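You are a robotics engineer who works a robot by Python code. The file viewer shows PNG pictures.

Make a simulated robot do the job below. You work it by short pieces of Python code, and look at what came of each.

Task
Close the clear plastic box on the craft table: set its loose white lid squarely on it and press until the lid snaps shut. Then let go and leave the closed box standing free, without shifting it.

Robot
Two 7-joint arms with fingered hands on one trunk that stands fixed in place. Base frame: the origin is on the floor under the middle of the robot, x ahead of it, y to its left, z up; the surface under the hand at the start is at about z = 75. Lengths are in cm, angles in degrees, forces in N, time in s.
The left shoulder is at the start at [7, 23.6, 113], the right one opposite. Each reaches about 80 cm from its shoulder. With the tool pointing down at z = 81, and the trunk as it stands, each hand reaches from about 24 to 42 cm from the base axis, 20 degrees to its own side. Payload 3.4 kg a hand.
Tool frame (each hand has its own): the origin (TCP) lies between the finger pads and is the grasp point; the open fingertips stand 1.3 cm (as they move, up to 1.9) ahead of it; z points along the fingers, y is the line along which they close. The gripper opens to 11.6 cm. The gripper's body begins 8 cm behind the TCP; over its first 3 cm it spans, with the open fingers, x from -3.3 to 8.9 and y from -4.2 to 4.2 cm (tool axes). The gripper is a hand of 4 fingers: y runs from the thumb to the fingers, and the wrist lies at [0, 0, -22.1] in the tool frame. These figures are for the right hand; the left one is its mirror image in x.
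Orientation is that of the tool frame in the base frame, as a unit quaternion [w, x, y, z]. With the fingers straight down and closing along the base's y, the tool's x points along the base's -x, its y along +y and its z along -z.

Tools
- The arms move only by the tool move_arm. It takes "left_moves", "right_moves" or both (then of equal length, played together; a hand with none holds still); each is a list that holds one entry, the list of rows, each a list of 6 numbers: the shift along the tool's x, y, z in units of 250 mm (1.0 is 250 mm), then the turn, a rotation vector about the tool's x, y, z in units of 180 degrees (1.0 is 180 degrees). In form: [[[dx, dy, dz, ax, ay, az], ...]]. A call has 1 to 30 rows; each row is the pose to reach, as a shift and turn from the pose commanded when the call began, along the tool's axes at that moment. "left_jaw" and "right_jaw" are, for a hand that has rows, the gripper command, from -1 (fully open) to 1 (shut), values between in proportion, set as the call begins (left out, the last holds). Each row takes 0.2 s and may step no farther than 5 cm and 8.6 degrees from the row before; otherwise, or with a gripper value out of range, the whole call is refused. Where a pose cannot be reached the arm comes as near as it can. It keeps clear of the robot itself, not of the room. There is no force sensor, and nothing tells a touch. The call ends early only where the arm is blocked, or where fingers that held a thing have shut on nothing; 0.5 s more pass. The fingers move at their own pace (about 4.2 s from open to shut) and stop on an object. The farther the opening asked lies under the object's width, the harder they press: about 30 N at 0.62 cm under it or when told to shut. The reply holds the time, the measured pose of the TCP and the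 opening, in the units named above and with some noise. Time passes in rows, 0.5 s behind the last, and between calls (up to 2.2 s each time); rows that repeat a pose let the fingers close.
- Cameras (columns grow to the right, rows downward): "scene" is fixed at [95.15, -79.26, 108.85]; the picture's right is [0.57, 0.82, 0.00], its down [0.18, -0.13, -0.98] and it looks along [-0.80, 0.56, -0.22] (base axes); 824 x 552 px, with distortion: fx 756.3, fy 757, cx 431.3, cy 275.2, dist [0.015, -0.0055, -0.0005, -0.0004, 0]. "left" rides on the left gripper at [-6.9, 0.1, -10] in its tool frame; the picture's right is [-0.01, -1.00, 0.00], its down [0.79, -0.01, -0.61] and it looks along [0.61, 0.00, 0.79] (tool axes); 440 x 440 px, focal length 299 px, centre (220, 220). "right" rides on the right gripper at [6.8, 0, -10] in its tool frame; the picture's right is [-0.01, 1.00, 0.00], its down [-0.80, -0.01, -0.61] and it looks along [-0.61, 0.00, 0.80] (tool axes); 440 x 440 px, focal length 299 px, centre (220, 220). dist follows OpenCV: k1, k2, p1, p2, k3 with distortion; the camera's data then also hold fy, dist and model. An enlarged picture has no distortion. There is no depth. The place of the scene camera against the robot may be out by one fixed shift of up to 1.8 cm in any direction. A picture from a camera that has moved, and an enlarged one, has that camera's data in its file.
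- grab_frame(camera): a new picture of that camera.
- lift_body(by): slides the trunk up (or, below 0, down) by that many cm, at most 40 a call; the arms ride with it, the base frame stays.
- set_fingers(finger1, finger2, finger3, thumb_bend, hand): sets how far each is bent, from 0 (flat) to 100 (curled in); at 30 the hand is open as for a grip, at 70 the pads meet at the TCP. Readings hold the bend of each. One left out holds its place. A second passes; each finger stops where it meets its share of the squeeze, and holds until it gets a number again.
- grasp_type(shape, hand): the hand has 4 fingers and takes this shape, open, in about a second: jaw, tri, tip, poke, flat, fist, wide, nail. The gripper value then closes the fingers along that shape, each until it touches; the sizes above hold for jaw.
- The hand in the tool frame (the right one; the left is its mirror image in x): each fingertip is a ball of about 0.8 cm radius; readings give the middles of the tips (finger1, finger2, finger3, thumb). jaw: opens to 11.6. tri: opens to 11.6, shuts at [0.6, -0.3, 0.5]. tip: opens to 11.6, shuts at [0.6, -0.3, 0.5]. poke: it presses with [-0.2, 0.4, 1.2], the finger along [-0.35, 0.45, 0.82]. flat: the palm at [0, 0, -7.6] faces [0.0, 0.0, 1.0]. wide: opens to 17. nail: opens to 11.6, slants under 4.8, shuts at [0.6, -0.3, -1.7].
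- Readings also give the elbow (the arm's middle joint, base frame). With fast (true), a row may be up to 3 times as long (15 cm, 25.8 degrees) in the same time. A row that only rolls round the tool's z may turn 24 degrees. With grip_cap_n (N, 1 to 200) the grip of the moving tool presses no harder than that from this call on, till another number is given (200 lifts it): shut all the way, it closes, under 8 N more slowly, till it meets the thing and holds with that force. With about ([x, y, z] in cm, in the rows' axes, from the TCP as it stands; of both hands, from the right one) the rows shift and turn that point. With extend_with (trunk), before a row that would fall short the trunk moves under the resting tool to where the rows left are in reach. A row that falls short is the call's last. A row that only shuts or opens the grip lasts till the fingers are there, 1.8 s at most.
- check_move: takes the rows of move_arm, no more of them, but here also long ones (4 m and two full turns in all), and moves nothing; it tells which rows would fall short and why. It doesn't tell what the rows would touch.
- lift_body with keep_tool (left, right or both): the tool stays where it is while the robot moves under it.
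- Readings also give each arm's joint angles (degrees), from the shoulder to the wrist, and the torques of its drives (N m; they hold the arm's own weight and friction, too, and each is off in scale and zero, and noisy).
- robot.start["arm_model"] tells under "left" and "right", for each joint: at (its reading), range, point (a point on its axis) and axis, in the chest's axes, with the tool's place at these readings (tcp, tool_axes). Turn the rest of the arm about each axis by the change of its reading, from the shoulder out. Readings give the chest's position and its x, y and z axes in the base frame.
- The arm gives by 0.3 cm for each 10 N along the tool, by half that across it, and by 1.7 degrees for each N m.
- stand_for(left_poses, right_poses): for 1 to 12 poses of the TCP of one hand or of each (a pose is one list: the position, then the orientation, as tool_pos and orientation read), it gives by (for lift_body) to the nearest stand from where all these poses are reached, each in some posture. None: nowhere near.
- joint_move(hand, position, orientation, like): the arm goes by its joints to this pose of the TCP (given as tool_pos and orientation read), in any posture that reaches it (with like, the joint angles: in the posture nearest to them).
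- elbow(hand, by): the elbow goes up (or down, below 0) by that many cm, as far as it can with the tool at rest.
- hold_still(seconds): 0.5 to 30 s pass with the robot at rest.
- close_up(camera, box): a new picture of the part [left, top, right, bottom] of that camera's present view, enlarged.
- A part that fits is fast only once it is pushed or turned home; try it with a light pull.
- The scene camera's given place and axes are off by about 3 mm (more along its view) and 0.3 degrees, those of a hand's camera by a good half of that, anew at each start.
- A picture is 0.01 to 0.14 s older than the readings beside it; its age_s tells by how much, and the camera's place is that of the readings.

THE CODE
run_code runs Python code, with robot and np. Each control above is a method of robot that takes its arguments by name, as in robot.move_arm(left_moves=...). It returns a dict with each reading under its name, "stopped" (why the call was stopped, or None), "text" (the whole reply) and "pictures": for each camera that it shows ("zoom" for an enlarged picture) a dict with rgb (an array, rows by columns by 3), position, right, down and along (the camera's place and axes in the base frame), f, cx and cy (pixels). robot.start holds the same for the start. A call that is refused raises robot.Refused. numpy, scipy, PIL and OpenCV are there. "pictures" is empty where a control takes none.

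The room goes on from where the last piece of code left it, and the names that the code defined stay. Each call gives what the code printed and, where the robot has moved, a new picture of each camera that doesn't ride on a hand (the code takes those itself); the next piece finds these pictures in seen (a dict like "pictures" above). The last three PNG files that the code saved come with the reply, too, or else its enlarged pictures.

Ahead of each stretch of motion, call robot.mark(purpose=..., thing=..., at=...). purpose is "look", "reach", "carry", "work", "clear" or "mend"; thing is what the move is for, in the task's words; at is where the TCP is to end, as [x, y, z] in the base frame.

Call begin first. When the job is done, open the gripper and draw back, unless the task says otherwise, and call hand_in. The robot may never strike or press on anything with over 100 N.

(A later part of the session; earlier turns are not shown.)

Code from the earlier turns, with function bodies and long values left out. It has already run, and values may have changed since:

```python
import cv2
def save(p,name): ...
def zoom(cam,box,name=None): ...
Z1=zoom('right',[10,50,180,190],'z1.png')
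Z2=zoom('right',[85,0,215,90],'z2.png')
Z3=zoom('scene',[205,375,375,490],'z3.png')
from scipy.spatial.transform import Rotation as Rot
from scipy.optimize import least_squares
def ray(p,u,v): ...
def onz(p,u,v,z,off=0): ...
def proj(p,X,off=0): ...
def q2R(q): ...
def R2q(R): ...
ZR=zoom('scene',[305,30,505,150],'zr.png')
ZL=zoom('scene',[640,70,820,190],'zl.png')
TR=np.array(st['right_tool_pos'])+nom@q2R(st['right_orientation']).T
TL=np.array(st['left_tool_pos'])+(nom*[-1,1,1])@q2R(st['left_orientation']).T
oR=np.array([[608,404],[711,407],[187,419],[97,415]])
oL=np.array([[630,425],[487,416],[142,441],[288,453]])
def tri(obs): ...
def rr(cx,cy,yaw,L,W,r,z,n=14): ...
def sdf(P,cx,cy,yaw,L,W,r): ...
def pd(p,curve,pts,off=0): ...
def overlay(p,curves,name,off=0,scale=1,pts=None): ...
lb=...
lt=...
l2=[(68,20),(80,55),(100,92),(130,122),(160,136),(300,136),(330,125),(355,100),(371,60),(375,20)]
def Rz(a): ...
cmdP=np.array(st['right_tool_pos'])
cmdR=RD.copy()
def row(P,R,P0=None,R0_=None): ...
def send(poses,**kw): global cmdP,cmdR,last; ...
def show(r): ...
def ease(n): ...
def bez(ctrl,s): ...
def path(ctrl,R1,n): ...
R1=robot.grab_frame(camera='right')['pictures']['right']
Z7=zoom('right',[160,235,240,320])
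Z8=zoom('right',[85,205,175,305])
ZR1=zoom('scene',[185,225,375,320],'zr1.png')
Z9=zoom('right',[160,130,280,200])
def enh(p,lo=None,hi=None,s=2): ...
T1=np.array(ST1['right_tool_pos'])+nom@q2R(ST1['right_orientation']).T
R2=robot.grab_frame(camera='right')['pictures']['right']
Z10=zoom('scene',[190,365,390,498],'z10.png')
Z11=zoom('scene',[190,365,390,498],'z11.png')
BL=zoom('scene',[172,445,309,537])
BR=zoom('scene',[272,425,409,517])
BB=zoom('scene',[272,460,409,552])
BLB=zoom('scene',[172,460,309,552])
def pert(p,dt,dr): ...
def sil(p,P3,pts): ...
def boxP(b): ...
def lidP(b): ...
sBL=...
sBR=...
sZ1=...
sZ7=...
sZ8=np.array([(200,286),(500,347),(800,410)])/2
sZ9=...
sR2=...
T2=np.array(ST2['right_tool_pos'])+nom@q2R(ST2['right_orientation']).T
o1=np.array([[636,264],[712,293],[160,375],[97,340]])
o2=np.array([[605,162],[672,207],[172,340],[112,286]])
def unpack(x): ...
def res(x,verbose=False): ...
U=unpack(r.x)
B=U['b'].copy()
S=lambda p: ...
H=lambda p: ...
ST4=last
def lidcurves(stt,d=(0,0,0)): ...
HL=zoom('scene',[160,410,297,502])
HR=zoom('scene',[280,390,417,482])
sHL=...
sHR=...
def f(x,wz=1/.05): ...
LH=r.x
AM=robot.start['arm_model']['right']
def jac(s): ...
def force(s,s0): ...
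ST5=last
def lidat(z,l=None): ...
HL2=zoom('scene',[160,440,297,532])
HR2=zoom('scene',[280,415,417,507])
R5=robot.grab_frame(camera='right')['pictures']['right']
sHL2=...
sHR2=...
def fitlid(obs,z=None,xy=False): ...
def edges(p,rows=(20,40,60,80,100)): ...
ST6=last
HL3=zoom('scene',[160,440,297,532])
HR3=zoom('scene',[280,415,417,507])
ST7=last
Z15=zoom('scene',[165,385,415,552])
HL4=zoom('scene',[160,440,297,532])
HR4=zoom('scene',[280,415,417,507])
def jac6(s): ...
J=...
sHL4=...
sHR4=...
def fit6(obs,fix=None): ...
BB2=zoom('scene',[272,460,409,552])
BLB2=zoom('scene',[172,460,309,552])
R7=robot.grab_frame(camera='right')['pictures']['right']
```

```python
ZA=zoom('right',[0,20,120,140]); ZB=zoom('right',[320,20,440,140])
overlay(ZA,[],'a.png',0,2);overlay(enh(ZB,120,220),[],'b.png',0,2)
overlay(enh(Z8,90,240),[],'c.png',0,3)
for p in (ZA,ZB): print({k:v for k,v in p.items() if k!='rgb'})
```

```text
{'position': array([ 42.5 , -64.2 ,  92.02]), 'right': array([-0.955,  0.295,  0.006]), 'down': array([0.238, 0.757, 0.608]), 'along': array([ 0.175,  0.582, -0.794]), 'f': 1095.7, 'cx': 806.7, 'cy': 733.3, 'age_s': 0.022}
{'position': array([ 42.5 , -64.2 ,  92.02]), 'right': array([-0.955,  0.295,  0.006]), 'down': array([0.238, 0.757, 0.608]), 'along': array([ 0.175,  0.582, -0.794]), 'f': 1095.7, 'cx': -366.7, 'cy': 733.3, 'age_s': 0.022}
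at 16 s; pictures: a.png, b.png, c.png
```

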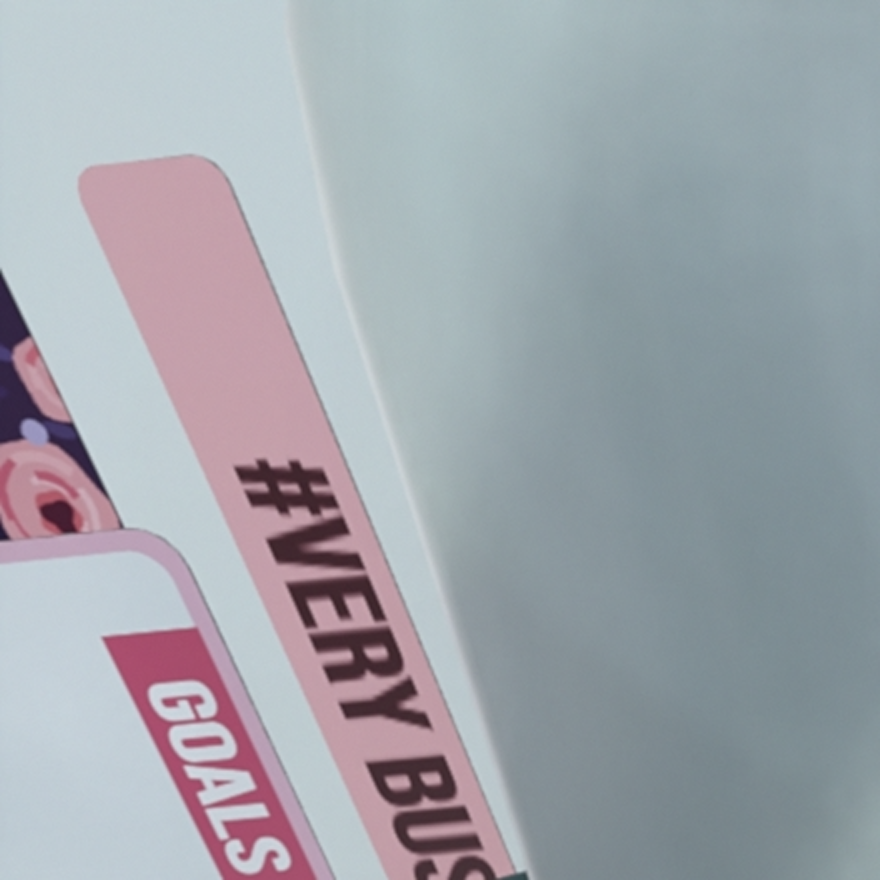

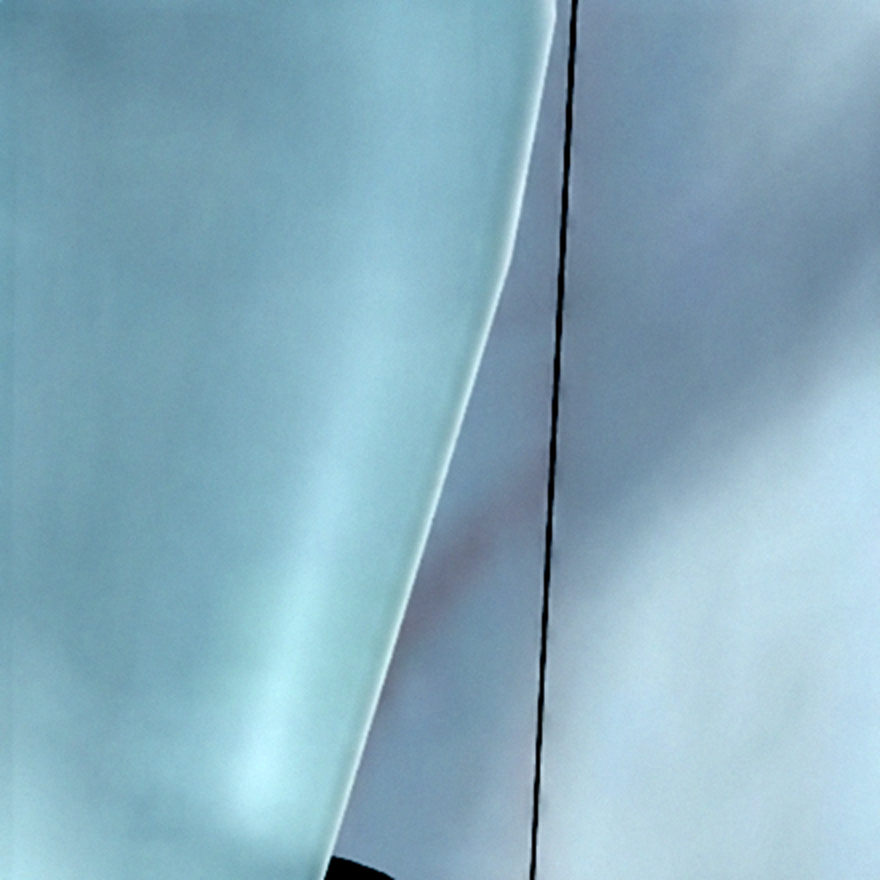

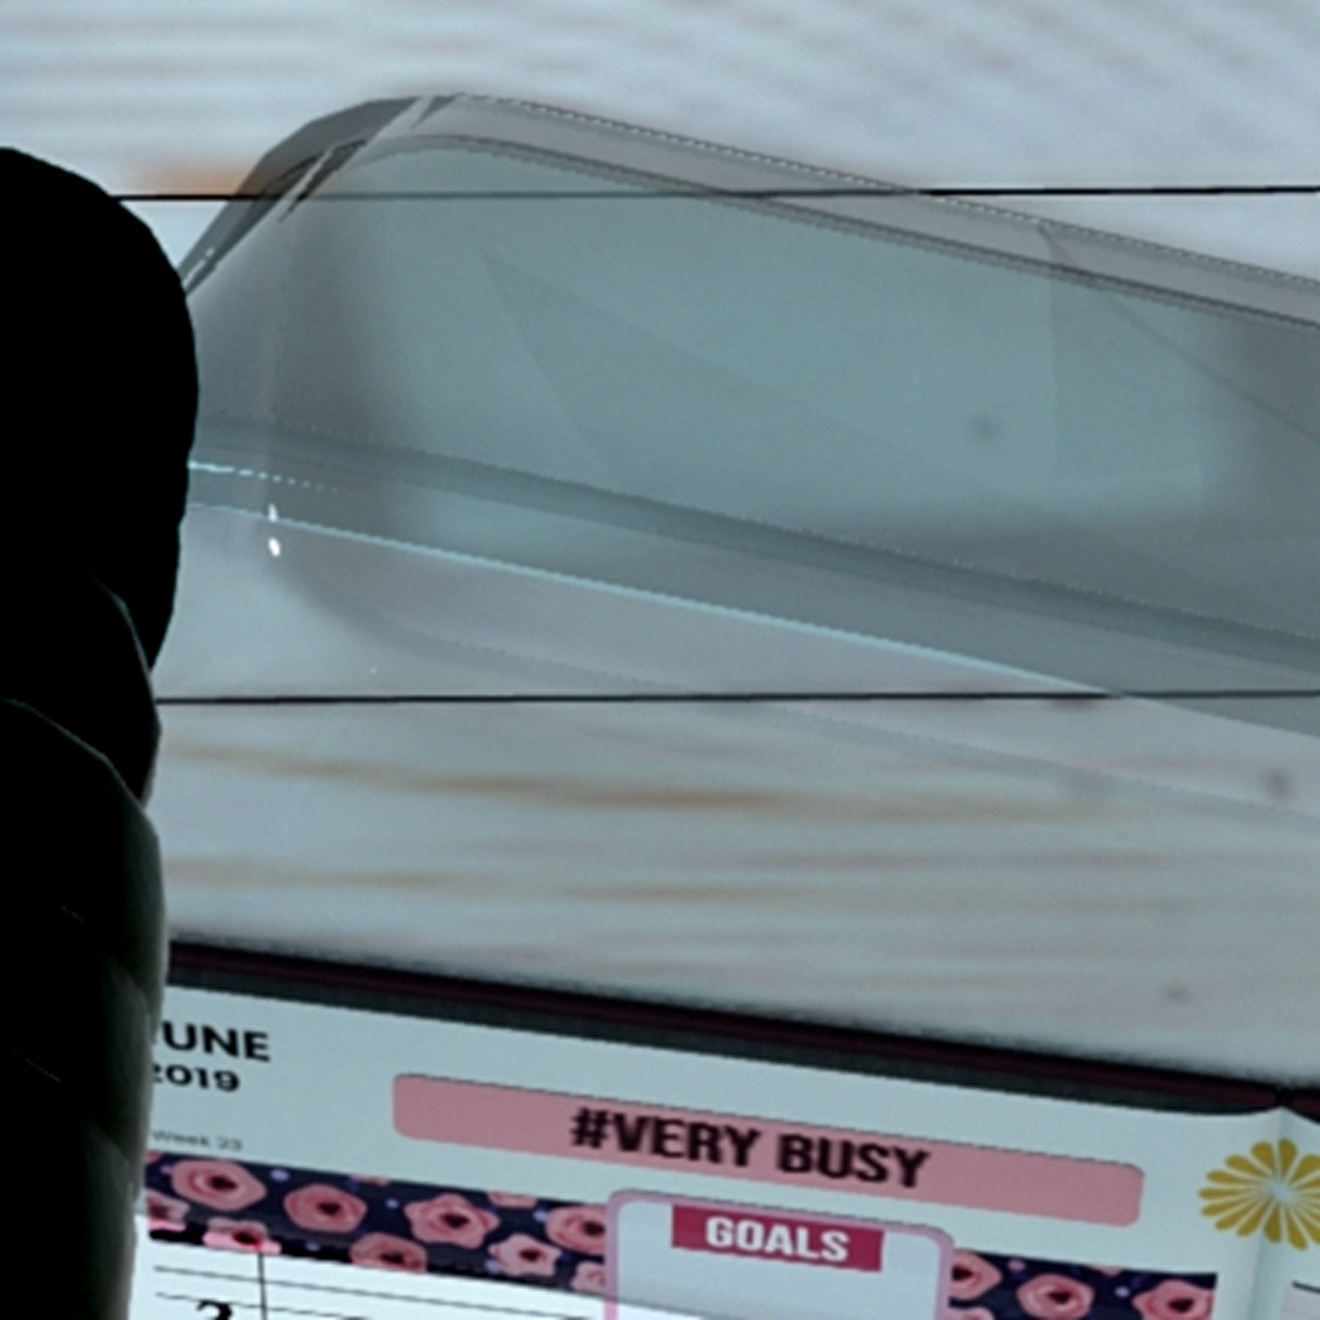

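```python
sZA=np.array([(288,30),(300,105),(320,205),(340,290),(385,415),(430,560),(470,680),(520,845)])/2
sZB=np.array([(555,20),(535,130),(512,255),(475,390),(435,515),(395,655),(360,770),(335,850)])/2
PL=[('Z8',1,3,3,[(130,199),(1300,188)]),('Z8',1,3,4,[(170,701),(1300,693)]),('Z7',1,3,4,[(10,353),(1310,344)]),('Z1',0,3,3,[(10,382),(1310,372)]),('Z1',0,3,4,[(10,730),(1310,720)]),
 ('Z2',0,1,2,[(10,98),(430,94)]),('Z9',1,2,2,[(10,489),(870,482)]),('Z9',1,2,3,[(10,839),(870,832)]),('R2',2,2,0,[(10,144),(870,135)]),('R2',2,2,1,[(150,409),(720,405)]),('ZB',3,2,2,[(574,5),(533,870)]),
 ('BL',-1,1.5,2,[(0,616),(1040,306)]),('BL',-1,1.5,1,[(0,306),(690,115)]),('BL',-1,1.5,3,[(510,822),(1230,584)]),('BR',-1,1.5,2,[(710,312),(1230,155)]),('BR',-1,1.5,3,[(150,822),(1230,465)])]
def unpack2(x): return dict(ds=x[0:3],rs=x[3:6],dh=x[6:9],rh=x[9:12],b=x[12:20],l=x[20:28],n=x[28:52].reshape(4,6),k=x[52:55],e=x[55:59],g=x[59:68].reshape(3,3),p7=x[68:74],p4=x[74:80],p5=x[80:86])
def res2(x,verbose=False):
    u=unpack2(x)
    def C(p,i):
        if i<0: return pert(p,u['ds'],u['rs'])
        R=Rz(73.4) if i==3 else np.eye(3)
        return pert(p,R@u['dh']+u['n'][i,:3],R@u['rh']+u['n'][i,3:])
    b=u['b'];l=u['l'];Bp=boxP(b);Lp=lidP(l);K=u['k'];e=u['e']
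    P0=lidP(np.r_[0,0,0,l[3:6],0,l[7]-l[6]])
    LP=lambda q:(P0@Rot.from_rotvec(np.radians(q[3:])).as_matrix().T+q[:3])@Rz(b[2]).T+[b[0],b[1],0]
    pl=[]
    for nm,i,sc,k,pts in PL:
        c=C(globals()[nm],i)
        for q in pts:
            X=onz(c,q[0]/sc,q[1]/sc,K[2]);pl.append((X[0]-e[0]-k*e[1]-e[2]*(X[1]+50))/.025)
    E=np.array([[e[0]+e[2]*10.8,e[3],K[2]],[e[0]+e[1]+e[2]*10.8,e[3],K[2]]])
    L7=LP(u['p7']);L4=LP(u['p4']);L5=LP(u['p5'])
    o=dict(prior=np.r_[u['rs']/.2,u['dh']/.12,u['rh']/.12,u['n'][:,:3].ravel()/.05,u['n'][:,3:].ravel()/.1,(K[2]-75)/.3,(u['p4'][2]-l[6]-6.87)/.05],
      tips=np.r_[(proj(C(ZR,-1),TR)-oR).ravel()/5,(proj(C(ZL,-1),TL)-oL).ravel()/8,(proj(C(ZR1,-1),T1)-o1).ravel()/4,(proj(C(Z10,-1),T2)-o2).ravel()/4],
      bs=np.r_[sil(C(BL,-1),Bp,sBL),sil(C(BR,-1),Bp,sBR)]/2,b1=sil(C(Z1,0),Bp,sZ1),b7=np.r_[sil(C(Z7,1),Bp,sZ7),sil(C(Z8,1),Bp,sZ8)]/2,
      ls=sil(C(Z3,-1),Lp,lb+lt)/2,l2=sil(C(Z2,0),Lp,l2)/2,l9=sil(C(Z9,1),Lp,sZ9)/2,lr=sil(C(R2,2),Lp,sR2)/1.5,
      knot=np.r_[proj(C(Z1,0),K)[0]-np.array([767,540])/3,(proj(C(Z8,1),K)[0]-np.array([657,286])/2)/2],
      edge=np.r_[(proj(C(Z11,-1),E)-np.array([[1040,234],[1211,342]])/1.5).ravel()/2,(proj(C(R1,1),E)-np.array([[720,61],[682,219]])/2).ravel()],
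      pl=np.array(pl),
      g=np.r_[(proj(C(Z8,1),u['g'])-np.array([(671,1205),(672,1247),(393,1104)])/3).ravel(),(proj(C(Z1,0),u['g'])-np.array([(650,1071),(653,1099),(499,997)])/3).ravel(),(proj(C(ZA,3),u['g'])-np.array([(197,627),(102,637),(143,160)])/2).ravel()/1.5],
      l7=np.r_[sil(C(HL4,-1),L7,sHL4)/2,sil(C(HR4,-1),L7,sHR4)/2,sil(C(ZA,3),L7,sZA)/3,sil(C(ZB,3),L7,sZB)/3],
      l4=np.r_[sil(C(HL,-1),L4,sHL)/2,sil(C(HR,-1),L4,sHR)/2],l5=np.r_[sil(C(HL2,-1),L5,sHL2)/2,sil(C(HR2,-1),L5,sHR2)/2])
    if verbose:
        for k,v in o.items(): print(k,np.round(v,1) if k in('prior','pl','g','l7') else (v.std().round(2),abs(v).max().round(1)))
    return np.concatenate(list(o.values()))
g0=np.array([onz(Z1,u/3,v/3,76) for u,v in [(650,1071),(653,1099),(499,997)]])
x0=np.r_[U['ds'],U['rs'],U['dh'],U['rh'],U['b'],U['l'],U['n'].ravel(),np.zeros(6),U['k'],22.54,6,0,-39.2,g0.ravel(),.04,0,81.01,1.3,0,.1,-.09,.06,82.9,0,0,0,0,0,81.06,0,0,0]
r=least_squares(res2,x0,loss='soft_l1',max_nfev=25);U2=unpack2(r.x);res2(r.x,True);sd=unpack2(np.sqrt(np.diag(np.linalg.inv(r.jac.T@r.jac))))
for k in U2: print(k,U2[k],'+-',sd[k] if k in('b','l','p7','p5') else '')
```

```text
prior [ 0.  -0.7 -0.5 -0.3 -0.6  0.3  0.  -0.7  0.8  0.8 -0.4 -0.2 -0.5  0.4 -0.3 -0.3 -0.7  1.8 -0.3  0.1 -0.3 -0.4 -0.1 -0.5  0.5  0.   1.7 -0.4 -0.5
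  0.1  0.   0.3  0.1  0.3  0.4]
tips (np.float64(0.47), np.float64(1.1))
bs (np.float64(0.57), np.float64(1.6))
b1 (np.float64(0.71), np.float64(1.8))
b7 (np.float64(0.46), np.float64(1.2))
ls (np.float64(0.73), np.float64(2.7))
l2 (np.float64(0.37), np.float64(0.7))
l9 (np.float64(0.5), np.float64(1.2))
lr (np.float64(0.58), np.float64(1.0))
knot (np.float64(0.23), np.float64(0.4))
edge (np.float64(0.53), np.float64(1.5))
pl [ 1.1 -0.1 -0.2 -0.5  0.1 -0.   0.6  1.7  0.   0.6 -0.6 -0.5 -0.5 -0.8  0.1 -0.6  1.5  1.1 -1.6 -0.6  0.2  0.2 -0.8  1.3 -0.3 -1.2 -0.   0.4  0.1
 -0.4 -0.4  0.3]
g [ 0.3  0.2  0.1 -0.   0.   0.  -0.2 -0.7 -0.2  0.2  0.1 -0.1 -0.1 -0.1  0.1 -0.  -0.   0. ]
l7 [-0.4  0.3  0.2 -0.5 -0.3 -0.1 -0.3 -0.4  0.4  0.6 -0.3 -0.2  0.1  0.3 -0.3  0.6  0.2  0.4 -0.3 -0.6 -0.7 -0.   0.1  0.1  1.2  0.4 -0.4 -0.5 -0.3
 -0.1  0.1  0.2 -0.2  0.1 -0.1  0.3 -0.1  0.3  0.2  0.4  0.1 -0.6 -0.2 -0.3  0.3  0.2  0.1 -0.   0.4 -0.1  0.1 -0.1 -0.3]
l4 (np.float64(0.4), np.float64(0.8))
l5 (np.float64(0.36), np.float64(0.8))
ds [-0.929 -0.213 -0.139] +- 
rs [ 0.003 -0.138 -0.101] +- 
dh [-0.03  -0.078  0.035] +- 
rh [ 0.005 -0.083  0.095] +- 
b [ 44.475 -57.594  73.527  16.211   9.11    2.645  81.072  80.634] +- [0.068 0.043 0.188 0.034 0.062 0.044 0.045 0.053]
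l [ 27.208 -50.113   0.101  16.97    9.752   3.036  76.041  77.701] +- [0.071 0.043 0.203 0.043 0.032 0.031 0.053 0.052]
n [[ 0.041 -0.022 -0.009 -0.037 -0.009 -0.054]
 [-0.025  0.022 -0.017  0.045  0.003  0.165]
 [-0.015 -0.033  0.092 -0.038 -0.054  0.005]
 [-0.017  0.005 -0.014  0.004  0.035  0.008]] +- 
k [ 43.484 -57.942  75.076] +- 
e [ 22.54    6.068  -0.001 -39.214] +- 
g [[ 53.747 -62.588  75.59 ]
 [ 54.471 -62.728  75.563]
 [ 52.126 -65.162  75.564]] +- 
p7 [ 0.028 -0.063 81.043  1.076 -0.043  0.105] +- [0.014 0.04  0.052 0.19  0.109 0.31 ]
p4 [-0.097  0.006 82.929 -0.215 -0.051 -0.076] +- 
p5 [ 0.006 -0.057 81.082 -0.119 -0.01   0.088] +- [0.018 0.087 0.064 0.214 0.121 0.365]
at 16 s; pictures: none, as the robot has not moved
```

```python
robot.mark(purpose='work',thing='white lid',at=[44.4,-57.65,82.35])
send(path([[44.53,-57.725,82.2]],cmdR,5))
ST8=last;print('F',force(ST8,ST4),ST8['chest axes'])
Z16=zoom('scene',[165,385,415,552])
overlay(S(Z16),lidat(81.06)+[rr(*B[:6],B[7])],'z16.png',0,1.5)
HL5=zoom('scene',[160,440,297,532]); HR5=zoom('scene',[280,415,417,507])
overlay(enh(HL5,90,220),[],'hl.png',0,1.5,pts=sHL2);overlay(enh(HR5,90,220),[],'hr.png',0,1.5,pts=sHR2)
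```

```text
t 17.2 stopped None cmd [ 44.53  -57.725  82.2  ] pos [44.45, -57.68, 82.36] rot err [-0.069  0.092 -0.143] w 9.14
  q [36.2, 71.7, -33.2, 68.5, -105.4, 88.5, 5.9] tau [5.33, 9.69, 4.61, 1.75, 0.19, -0.09, 0.09] chest [0.33, -0.27, 113.03] elbow [15.03, -49.24, 106.3]
  tips [[1.95, 5.29, 0.53], [-1.96, 5.26, 0.51], [-1.97, -5.31, 0.55], [1.88, -5.31, 0.47]] bend [39.0, 39.0, 39.0, 39.0]
F [-1.246  0.041  0.782] [[1.0, -0.0001, -0.0027], [0.0001, 1.0, 0.0022], [0.0027, -0.0022, 1.0]]
at 17 s; pictures: scene, z16.png, hl.png, hr.png
```

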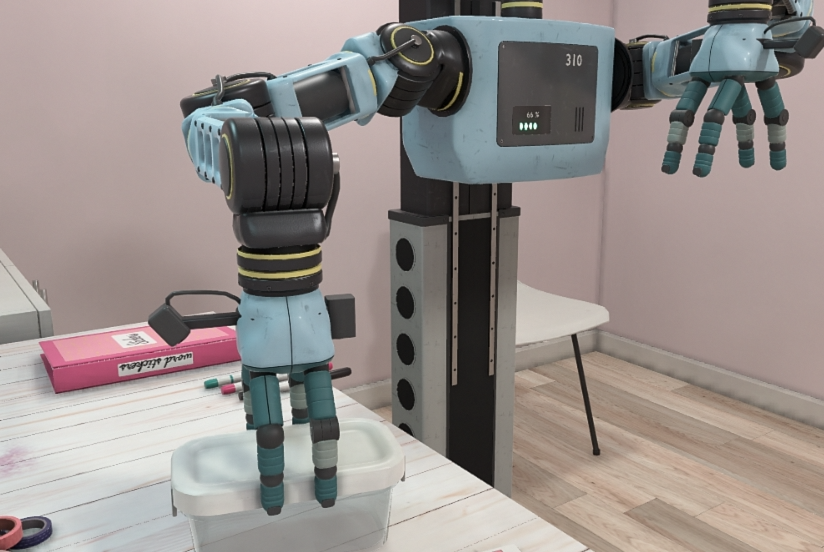

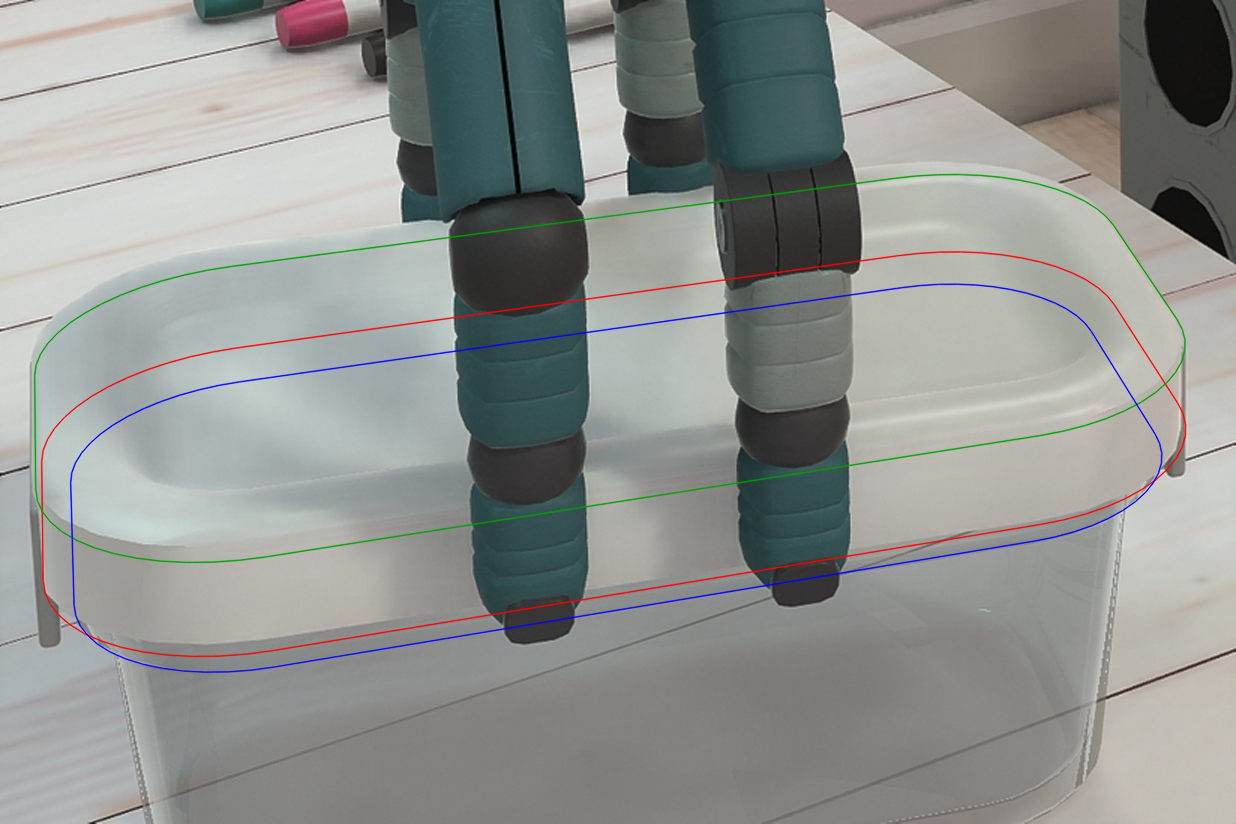

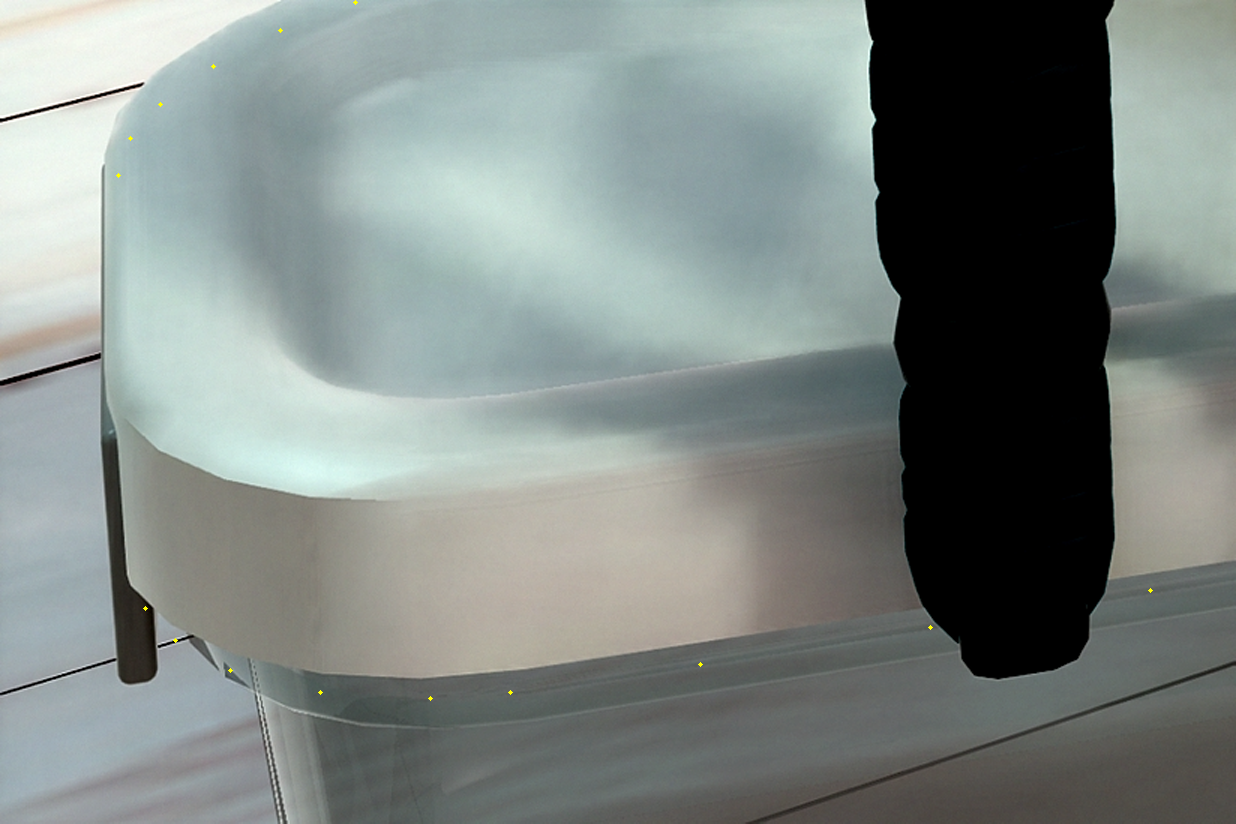

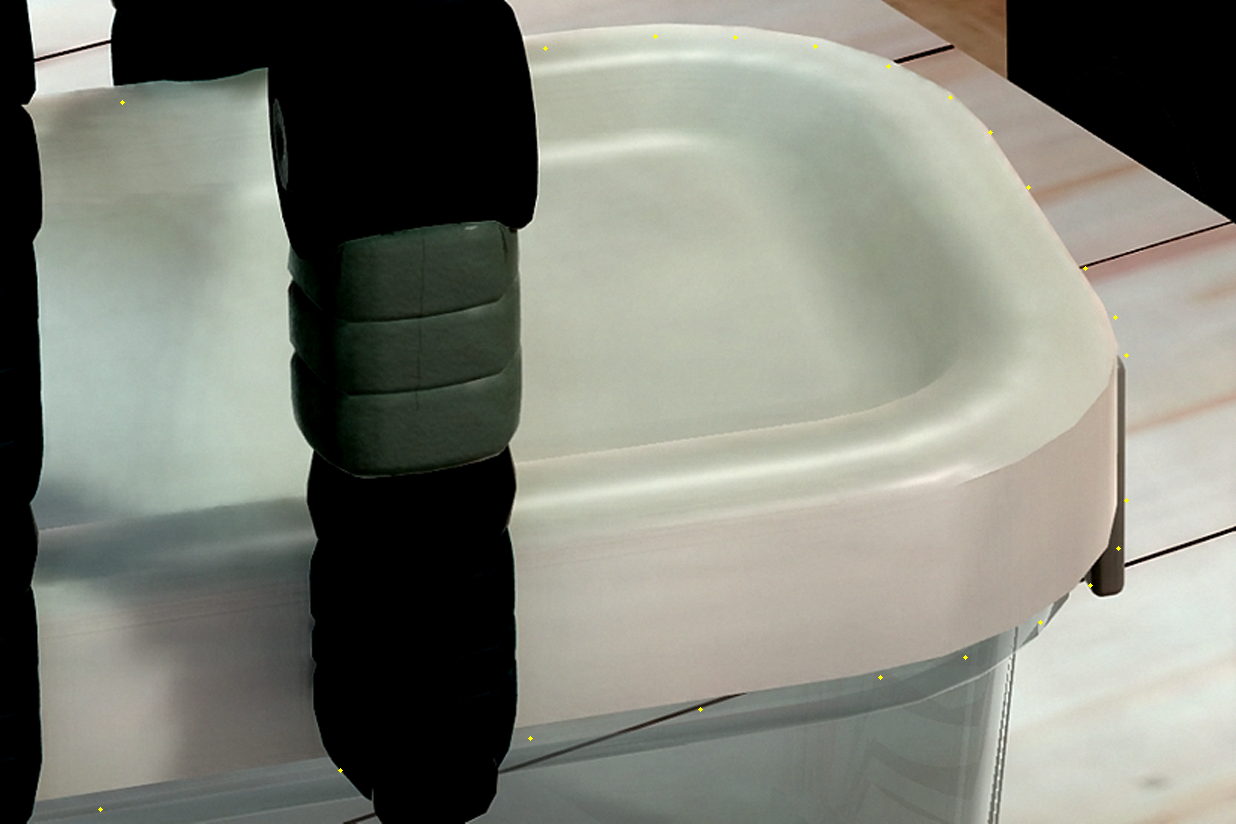

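```python
sHL5=np.array([(106,150),(117,113),(144,83),(200,42),(280,0),(129,585),(160,617),(215,648),(305,671),(415,679),(500,673),(700,643),(918,610),(1150,574)])/1.5
sHR5=np.array([(114,85),(538,35),(650,24),(730,25),(810,36),(895,62),(945,88),(985,124),(1022,180),(1082,268),(1108,308),(1118,348),(1117,495),(1109,542),(1080,579),(1030,615),(955,648),(870,667),(700,695),(520,724),(330,754),(100,792)])/1.5
ob=[(HL5,sHL5),(HR5,sHR5)];fit6(ob);fit6(ob,0)
BB3=zoom('scene',[272,460,409,552]); BLB3=zoom('scene',[172,460,309,552])
def shift(a,b,box):
    x0,y0,x1,y1=box
    g=lambda p:cv2.GaussianBlur(np.array(p['rgb']).astype(np.float32).mean(2),(0,0),1.0)-cv2.GaussianBlur(np.array(p['rgb']).astype(np.float32).mean(2),(0,0),4)
    A=g(a);Bm=g(b);m=12
    c=cv2.matchTemplate(Bm[y0-m:y1+m,x0-m:x1+m],A[y0:y1,x0:x1],cv2.TM_CCOEFF_NORMED);c=cv2.resize(c,None,fx=8,fy=8,interpolation=cv2.INTER_CUBIC)
    i,j=np.unravel_index(c.argmax(),c.shape);return round((j+.5)/8-.5-m,1),round((i+.5)/8-.5-m,1),round(float(c.max()),2)
for p,q in((BB2,BLB2),(BB3,BLB3)): print(shift(BB,p,(600,440,705,535)),shift(BLB,q,(95,380,150,530)))
```

```text
[-0.082 -0.063 81.255  0.294  0.498  0.256] 0.87 [0.006 0.027 0.013 0.058 0.049 0.147]
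[-0.074 -0.008 81.23   0.374  0.481  0.202] 0.92 [0.004 0.009 0.005 0.046 0.046 0.132]
(np.float64(0.4), np.float64(-0.6), 0.96) (np.float64(1.2), np.float64(-0.4), 0.98)
(np.float64(-2.3), np.float64(1.3), 0.95) (np.float64(-2.4), np.float64(0.7), 1.0)
at 17 s; pictures: 068_zoom.png, 069_zoom.png
```

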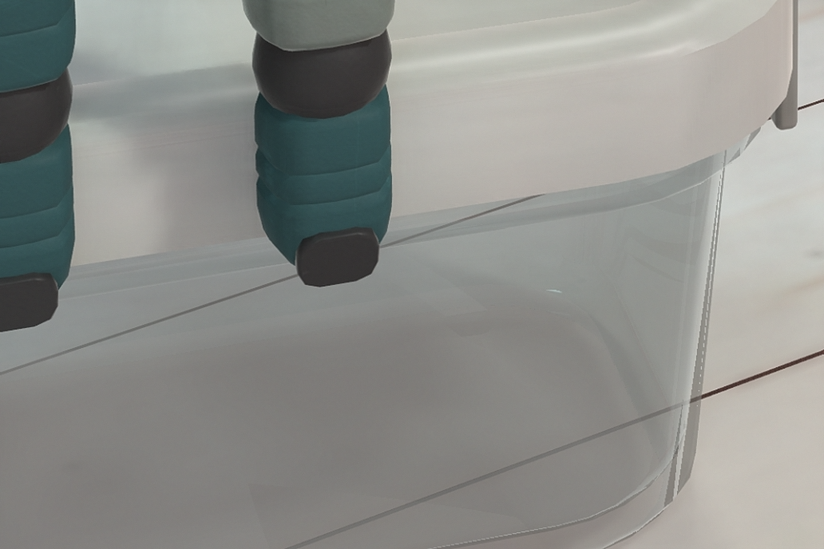

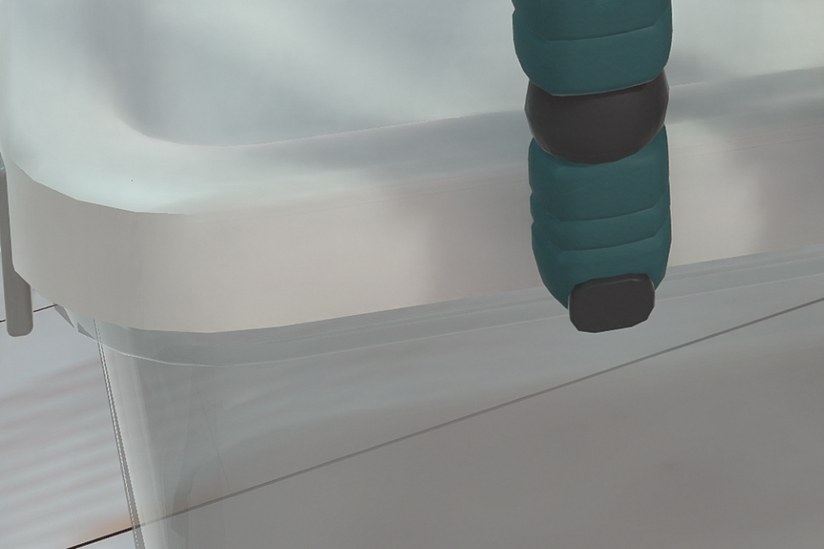

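```python
RB=Rz(B[2]);CB=np.array([B[0],B[1],0])
q8=np.array([-0.082,-0.063,81.255,0.294,0.498,0.1]);P8,R8=cmdP.copy(),cmdR.copy()
def lidcmd(q):
    q=np.array(q,float)
    D=RB@Rot.from_rotvec(np.radians(q[3:])).as_matrix()@Rot.from_rotvec(np.radians(q8[3:])).as_matrix().T@RB.T
    return (D@(P8-(RB@q8[:3]+CB))+RB@q[:3]+CB, D@R8)
robot.mark(purpose='mend',thing='white lid',at=[44.25,-57.55,82.2])
send([lidcmd(q) for q in ([-.05,-.08,81.2,2,.2,.05],[-.03,-.08,81.08,3.5,0,.05],[-.03,.02,81.08,3.5,0,.05],[-.03,.12,81.08,3.5,0,.05],[-.03,.22,81.08,3.5,0,.05])])
ST9=last;print('F',force(ST9,ST8),ST9['chest axes'])
def look(pts=True):
    a=zoom('scene',[160,440,297,532]); b=zoom('scene',[280,415,417,507])
    p=zoom('scene',[272,460,409,552]); q=zoom('scene',[172,460,309,552])
    print('box shift px',shift(BB,p,(600,440,705,535)),shift(BLB,q,(95,380,150,530)))
    overlay(enh(a,90,220),[],'hl.png',0,1.5,pts=sHL2);overlay(enh(b,90,220),[],'hr.png',0,1.5,pts=sHR2)
    return a,b,p,q
V9=look()
```

```text
t 18.6 stopped None cmd [ 44.322 -57.618  82.019] pos [44.03, -57.58, 82.1] rot err [-0.213  0.09  -0.071] w 9.14
  q [39.4, 69.0, -34.3, 64.6, -107.0, 92.3, 4.1] tau [5.71, 9.23, 4.41, 1.85, 0.22, 0.03, 0.1] chest [0.36, -0.29, 113.04] elbow [16.12, -48.86, 105.76]
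  tips [[1.95, 5.29, 0.53], [-1.96, 5.26, 0.51], [-1.97, -5.31, 0.55], [1.88, -5.31, 0.47]] bend [39.0, 39.0, 39.0, 39.0]
F [0.266 0.693 0.071] [[1.0, 0.0, -0.0029], [0.0, 1.0, 0.0023], [0.0029, -0.0023, 1.0]]
box shift px (np.float64(-2.2), np.float64(-4.3), 0.94) (np.float64(0.3), np.float64(-0.2), 0.97)
at 19 s; pictures: scene, hl.png, hr.png
```

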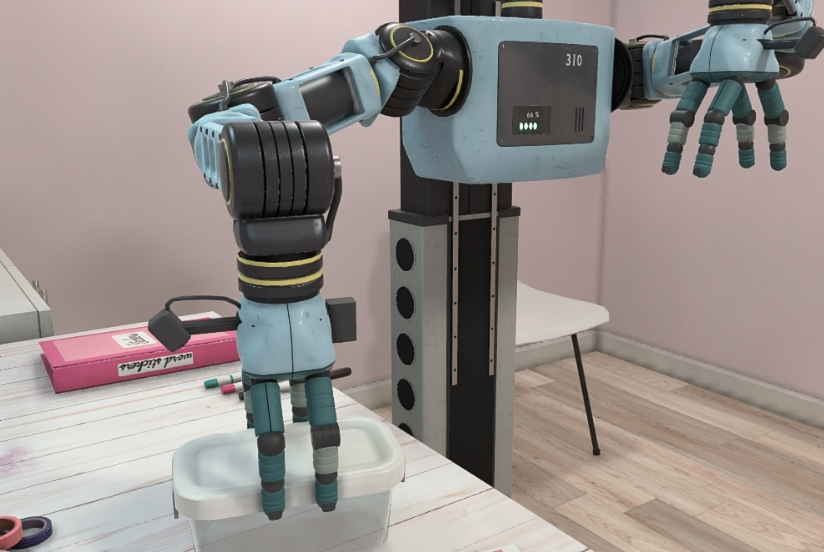

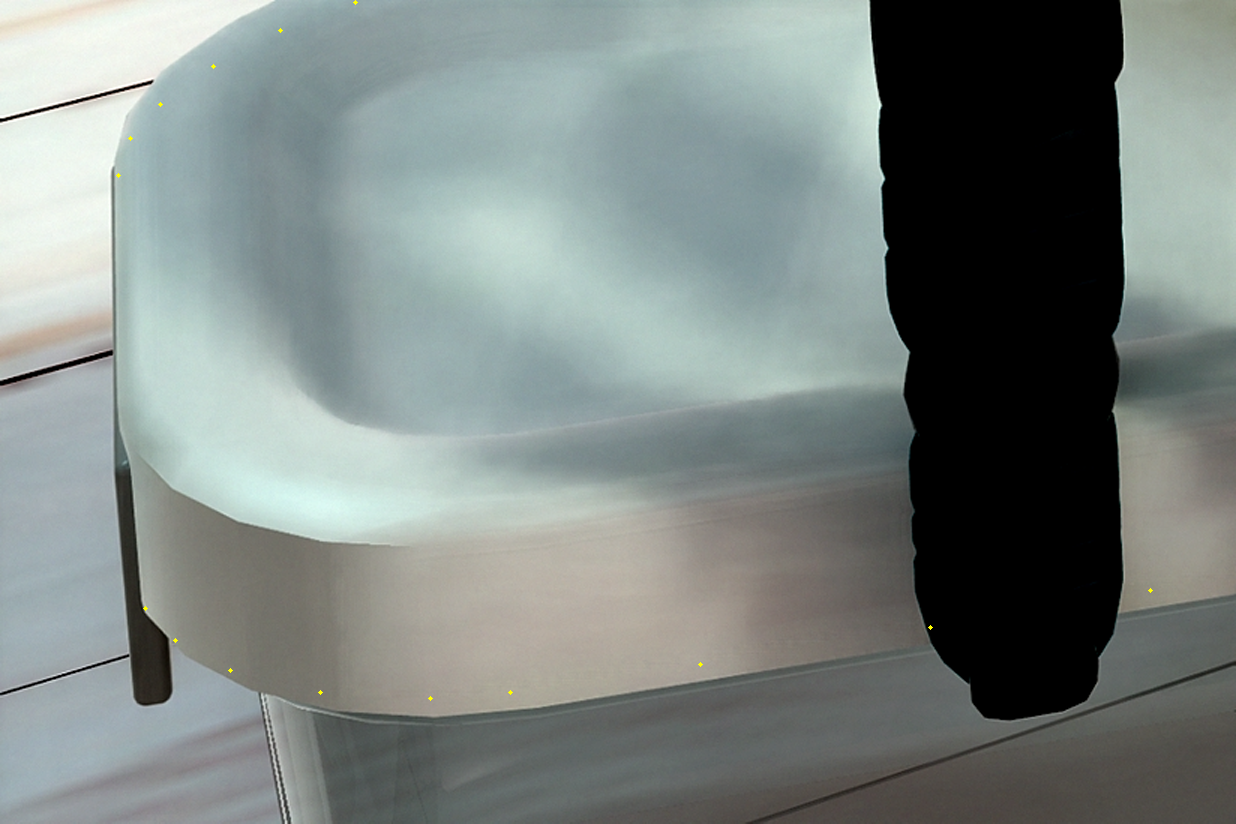

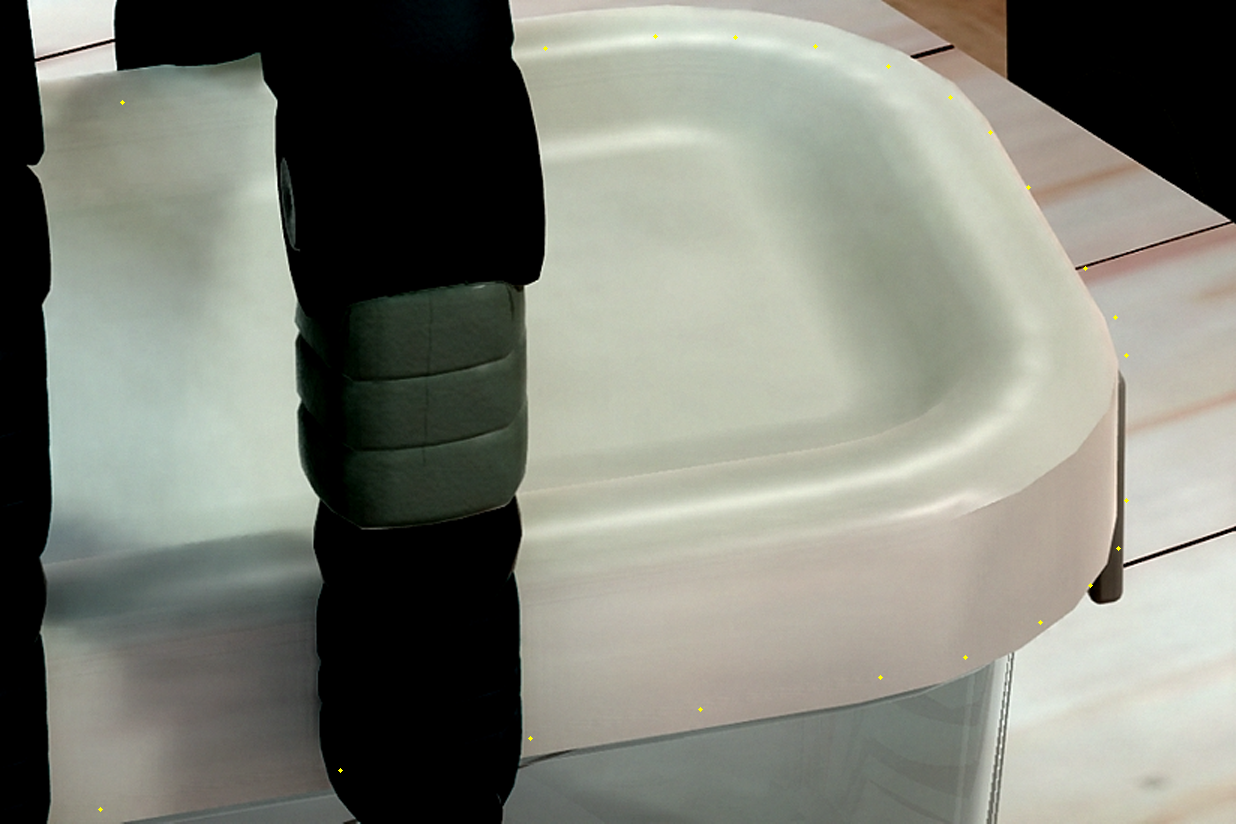

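```python
sa=np.array([(115,160),(127,120),(153,81),(205,40),(275,0),(143,608),(175,643),(232,682),(320,709),(430,717),(510,712),(700,684),(925,648),(1150,609)])/1.5
sb=np.array([(118,71),(515,19),(645,6),(725,7),(810,19),(880,42),(912,58),(947,78),(986,118),(1023,180),(1077,268),(1108,320),(1119,360),(1118,505),(1110,555),(1080,601),(1030,641),(955,677),(870,698),(700,727),(522,757),(340,789),(130,823)])/1.5
q9=fit6([(V9[0],sa),(V9[1],sb)])
robot.mark(purpose='carry',thing='white lid',at=[44.2,-57.55,81.6])
send([lidcmd(q) for q in ([-.03,.2,80.95,2.3,0,.05],[-.03,.17,80.8,1.1,0,.05],[-.03,.14,80.65,.3,0,.05],[-.03,.12,80.5,.1,0,.05])])
ST10=last;print('F',force(ST10,ST8),ST10['chest axes'])
V10=look()
```

```text
[ 0.013  0.267 81.031  3.565  0.109  0.285] 0.69 [0.005 0.025 0.012 0.06  0.049 0.13 ]
t 19.9 stopped None cmd [ 44.364 -57.63   81.445] pos [44.27, -57.49, 81.65] rot err [ 0.105  0.006 -0.252] w 9.12
  q [34.5, 72.1, -33.0, 68.8, -104.2, 86.8, 5.8] tau [5.47, 9.84, 4.78, 1.77, 0.18, -0.11, 0.1] chest [0.34, -0.28, 113.04] elbow [14.45, -49.24, 105.94]
  tips [[1.95, 5.29, 0.53], [-1.96, 5.26, 0.51], [-1.97, -5.31, 0.55], [1.88, -5.31, 0.47]] bend [39.0, 39.0, 39.0, 39.0]
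F [ 0.04  -0.081  0.423] [[1.0, 0.0, -0.0028], [0.0, 1.0, 0.0022], [0.0028, -0.0022, 1.0]]
box shift px (np.float64(-4.2), np.float64(-3.8), 0.94) (np.float64(-1.7), np.float64(0.6), 0.98)
at 20 s; pictures: scene, hl.png, hr.png
```

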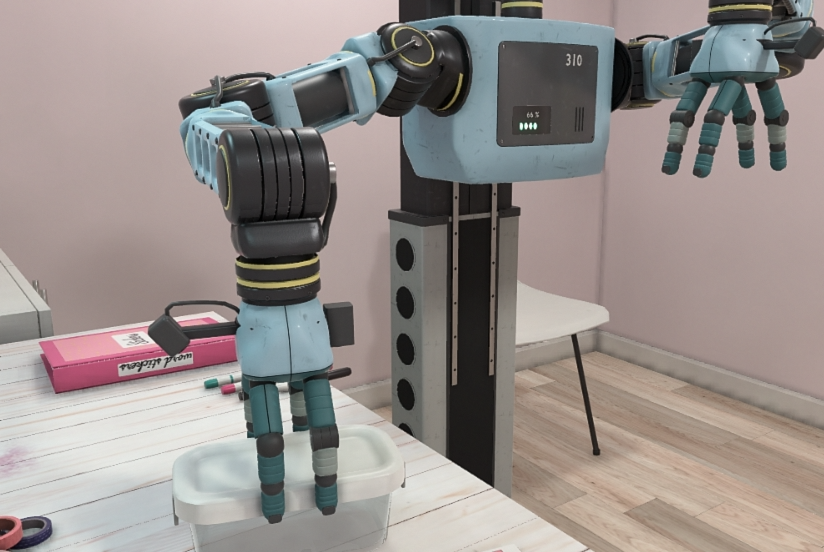

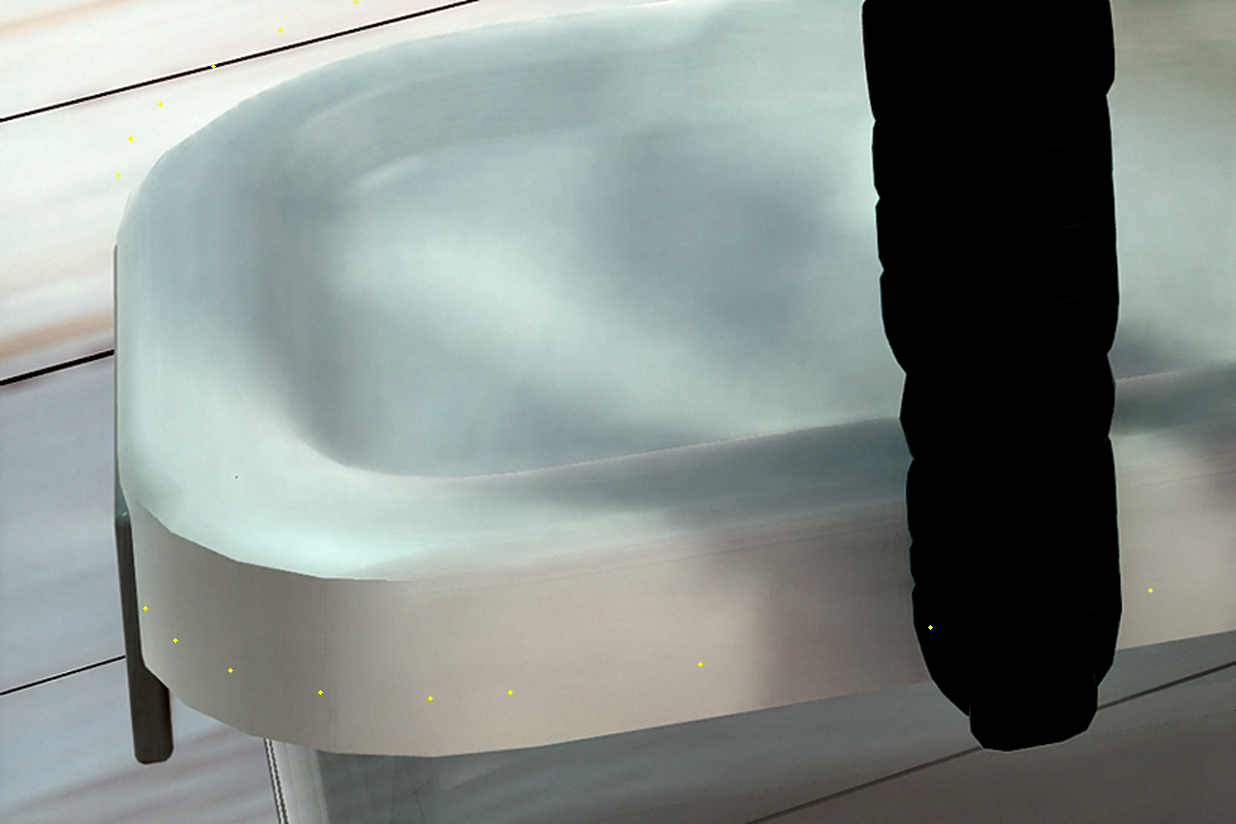

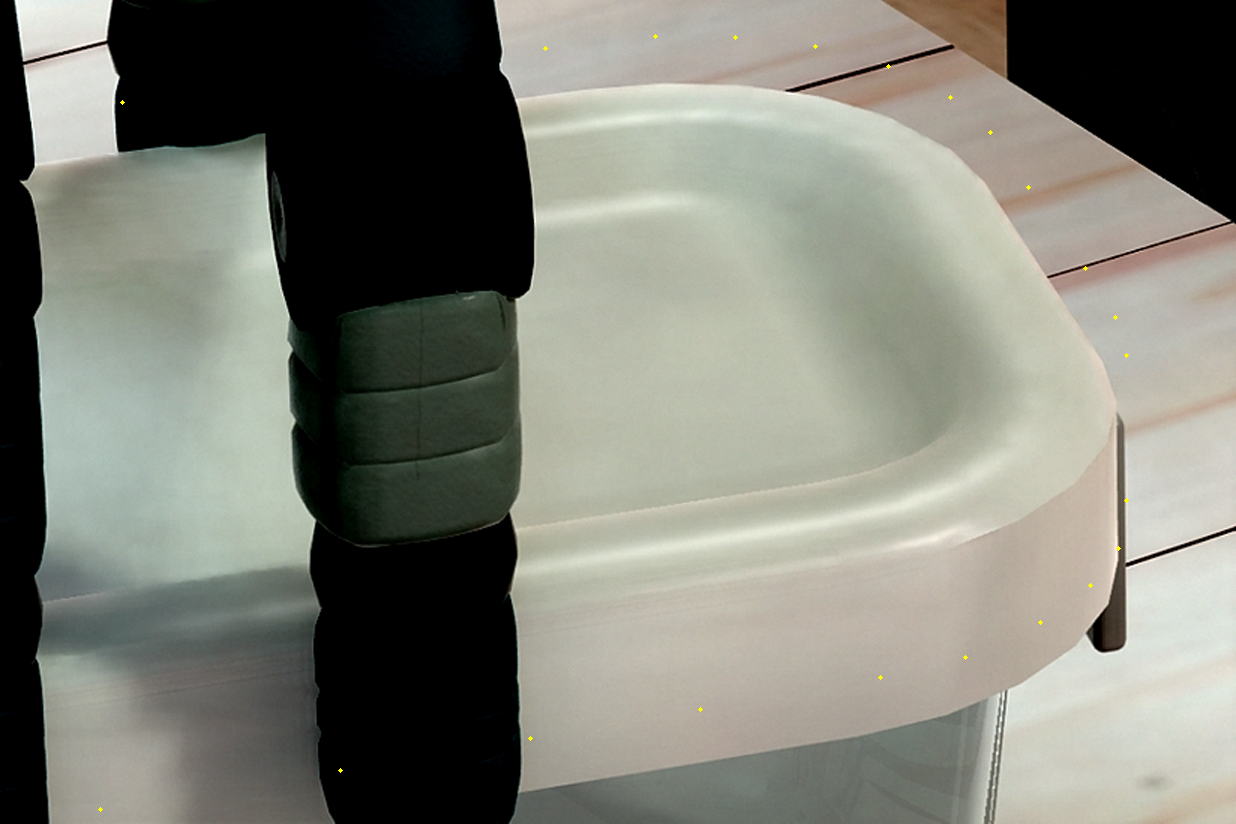

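```python
robot.mark(purpose='work',thing='white lid',at=[44.25,-57.5,80.8])
P,R=lidcmd([-.04,.12,79.0,.1,0,.05])
send(path([P],R,7))
ST11=last;print('F',force(ST11,ST10),ST11['chest axes'])
V11=look()
```

```text
t 21.4 stopped None cmd [ 44.361 -57.64   79.945] pos [44.16, -57.53, 81.14] rot err [-0.011 -0.223 -0.001] w 9.11
  q [34.6, 71.1, -33.4, 67.3, -104.7, 86.1, 5.0] tau [0.14, 2.52, -0.51, 0.45, 0.45, -0.19, 0.07] chest [0.02, 0.1, 113.06] elbow [14.94, -48.93, 105.52]
  tips [[1.95, 5.29, 0.53], [-1.96, 5.26, 0.51], [-1.97, -5.31, 0.55], [1.94, -5.33, 0.39]] bend [39.0, 39.0, 39.0, 40.0]
F [  3.722   1.452 -19.572] [[1.0, -0.0001, -0.0003], [0.0001, 1.0, -0.0004], [0.0003, 0.0004, 1.0]]
box shift px (np.float64(-2.6), np.float64(-4.3), 0.93) (np.float64(-0.3), np.float64(0.2), 0.94)
at 21 s; pictures: scene, hl.png, hr.png
```

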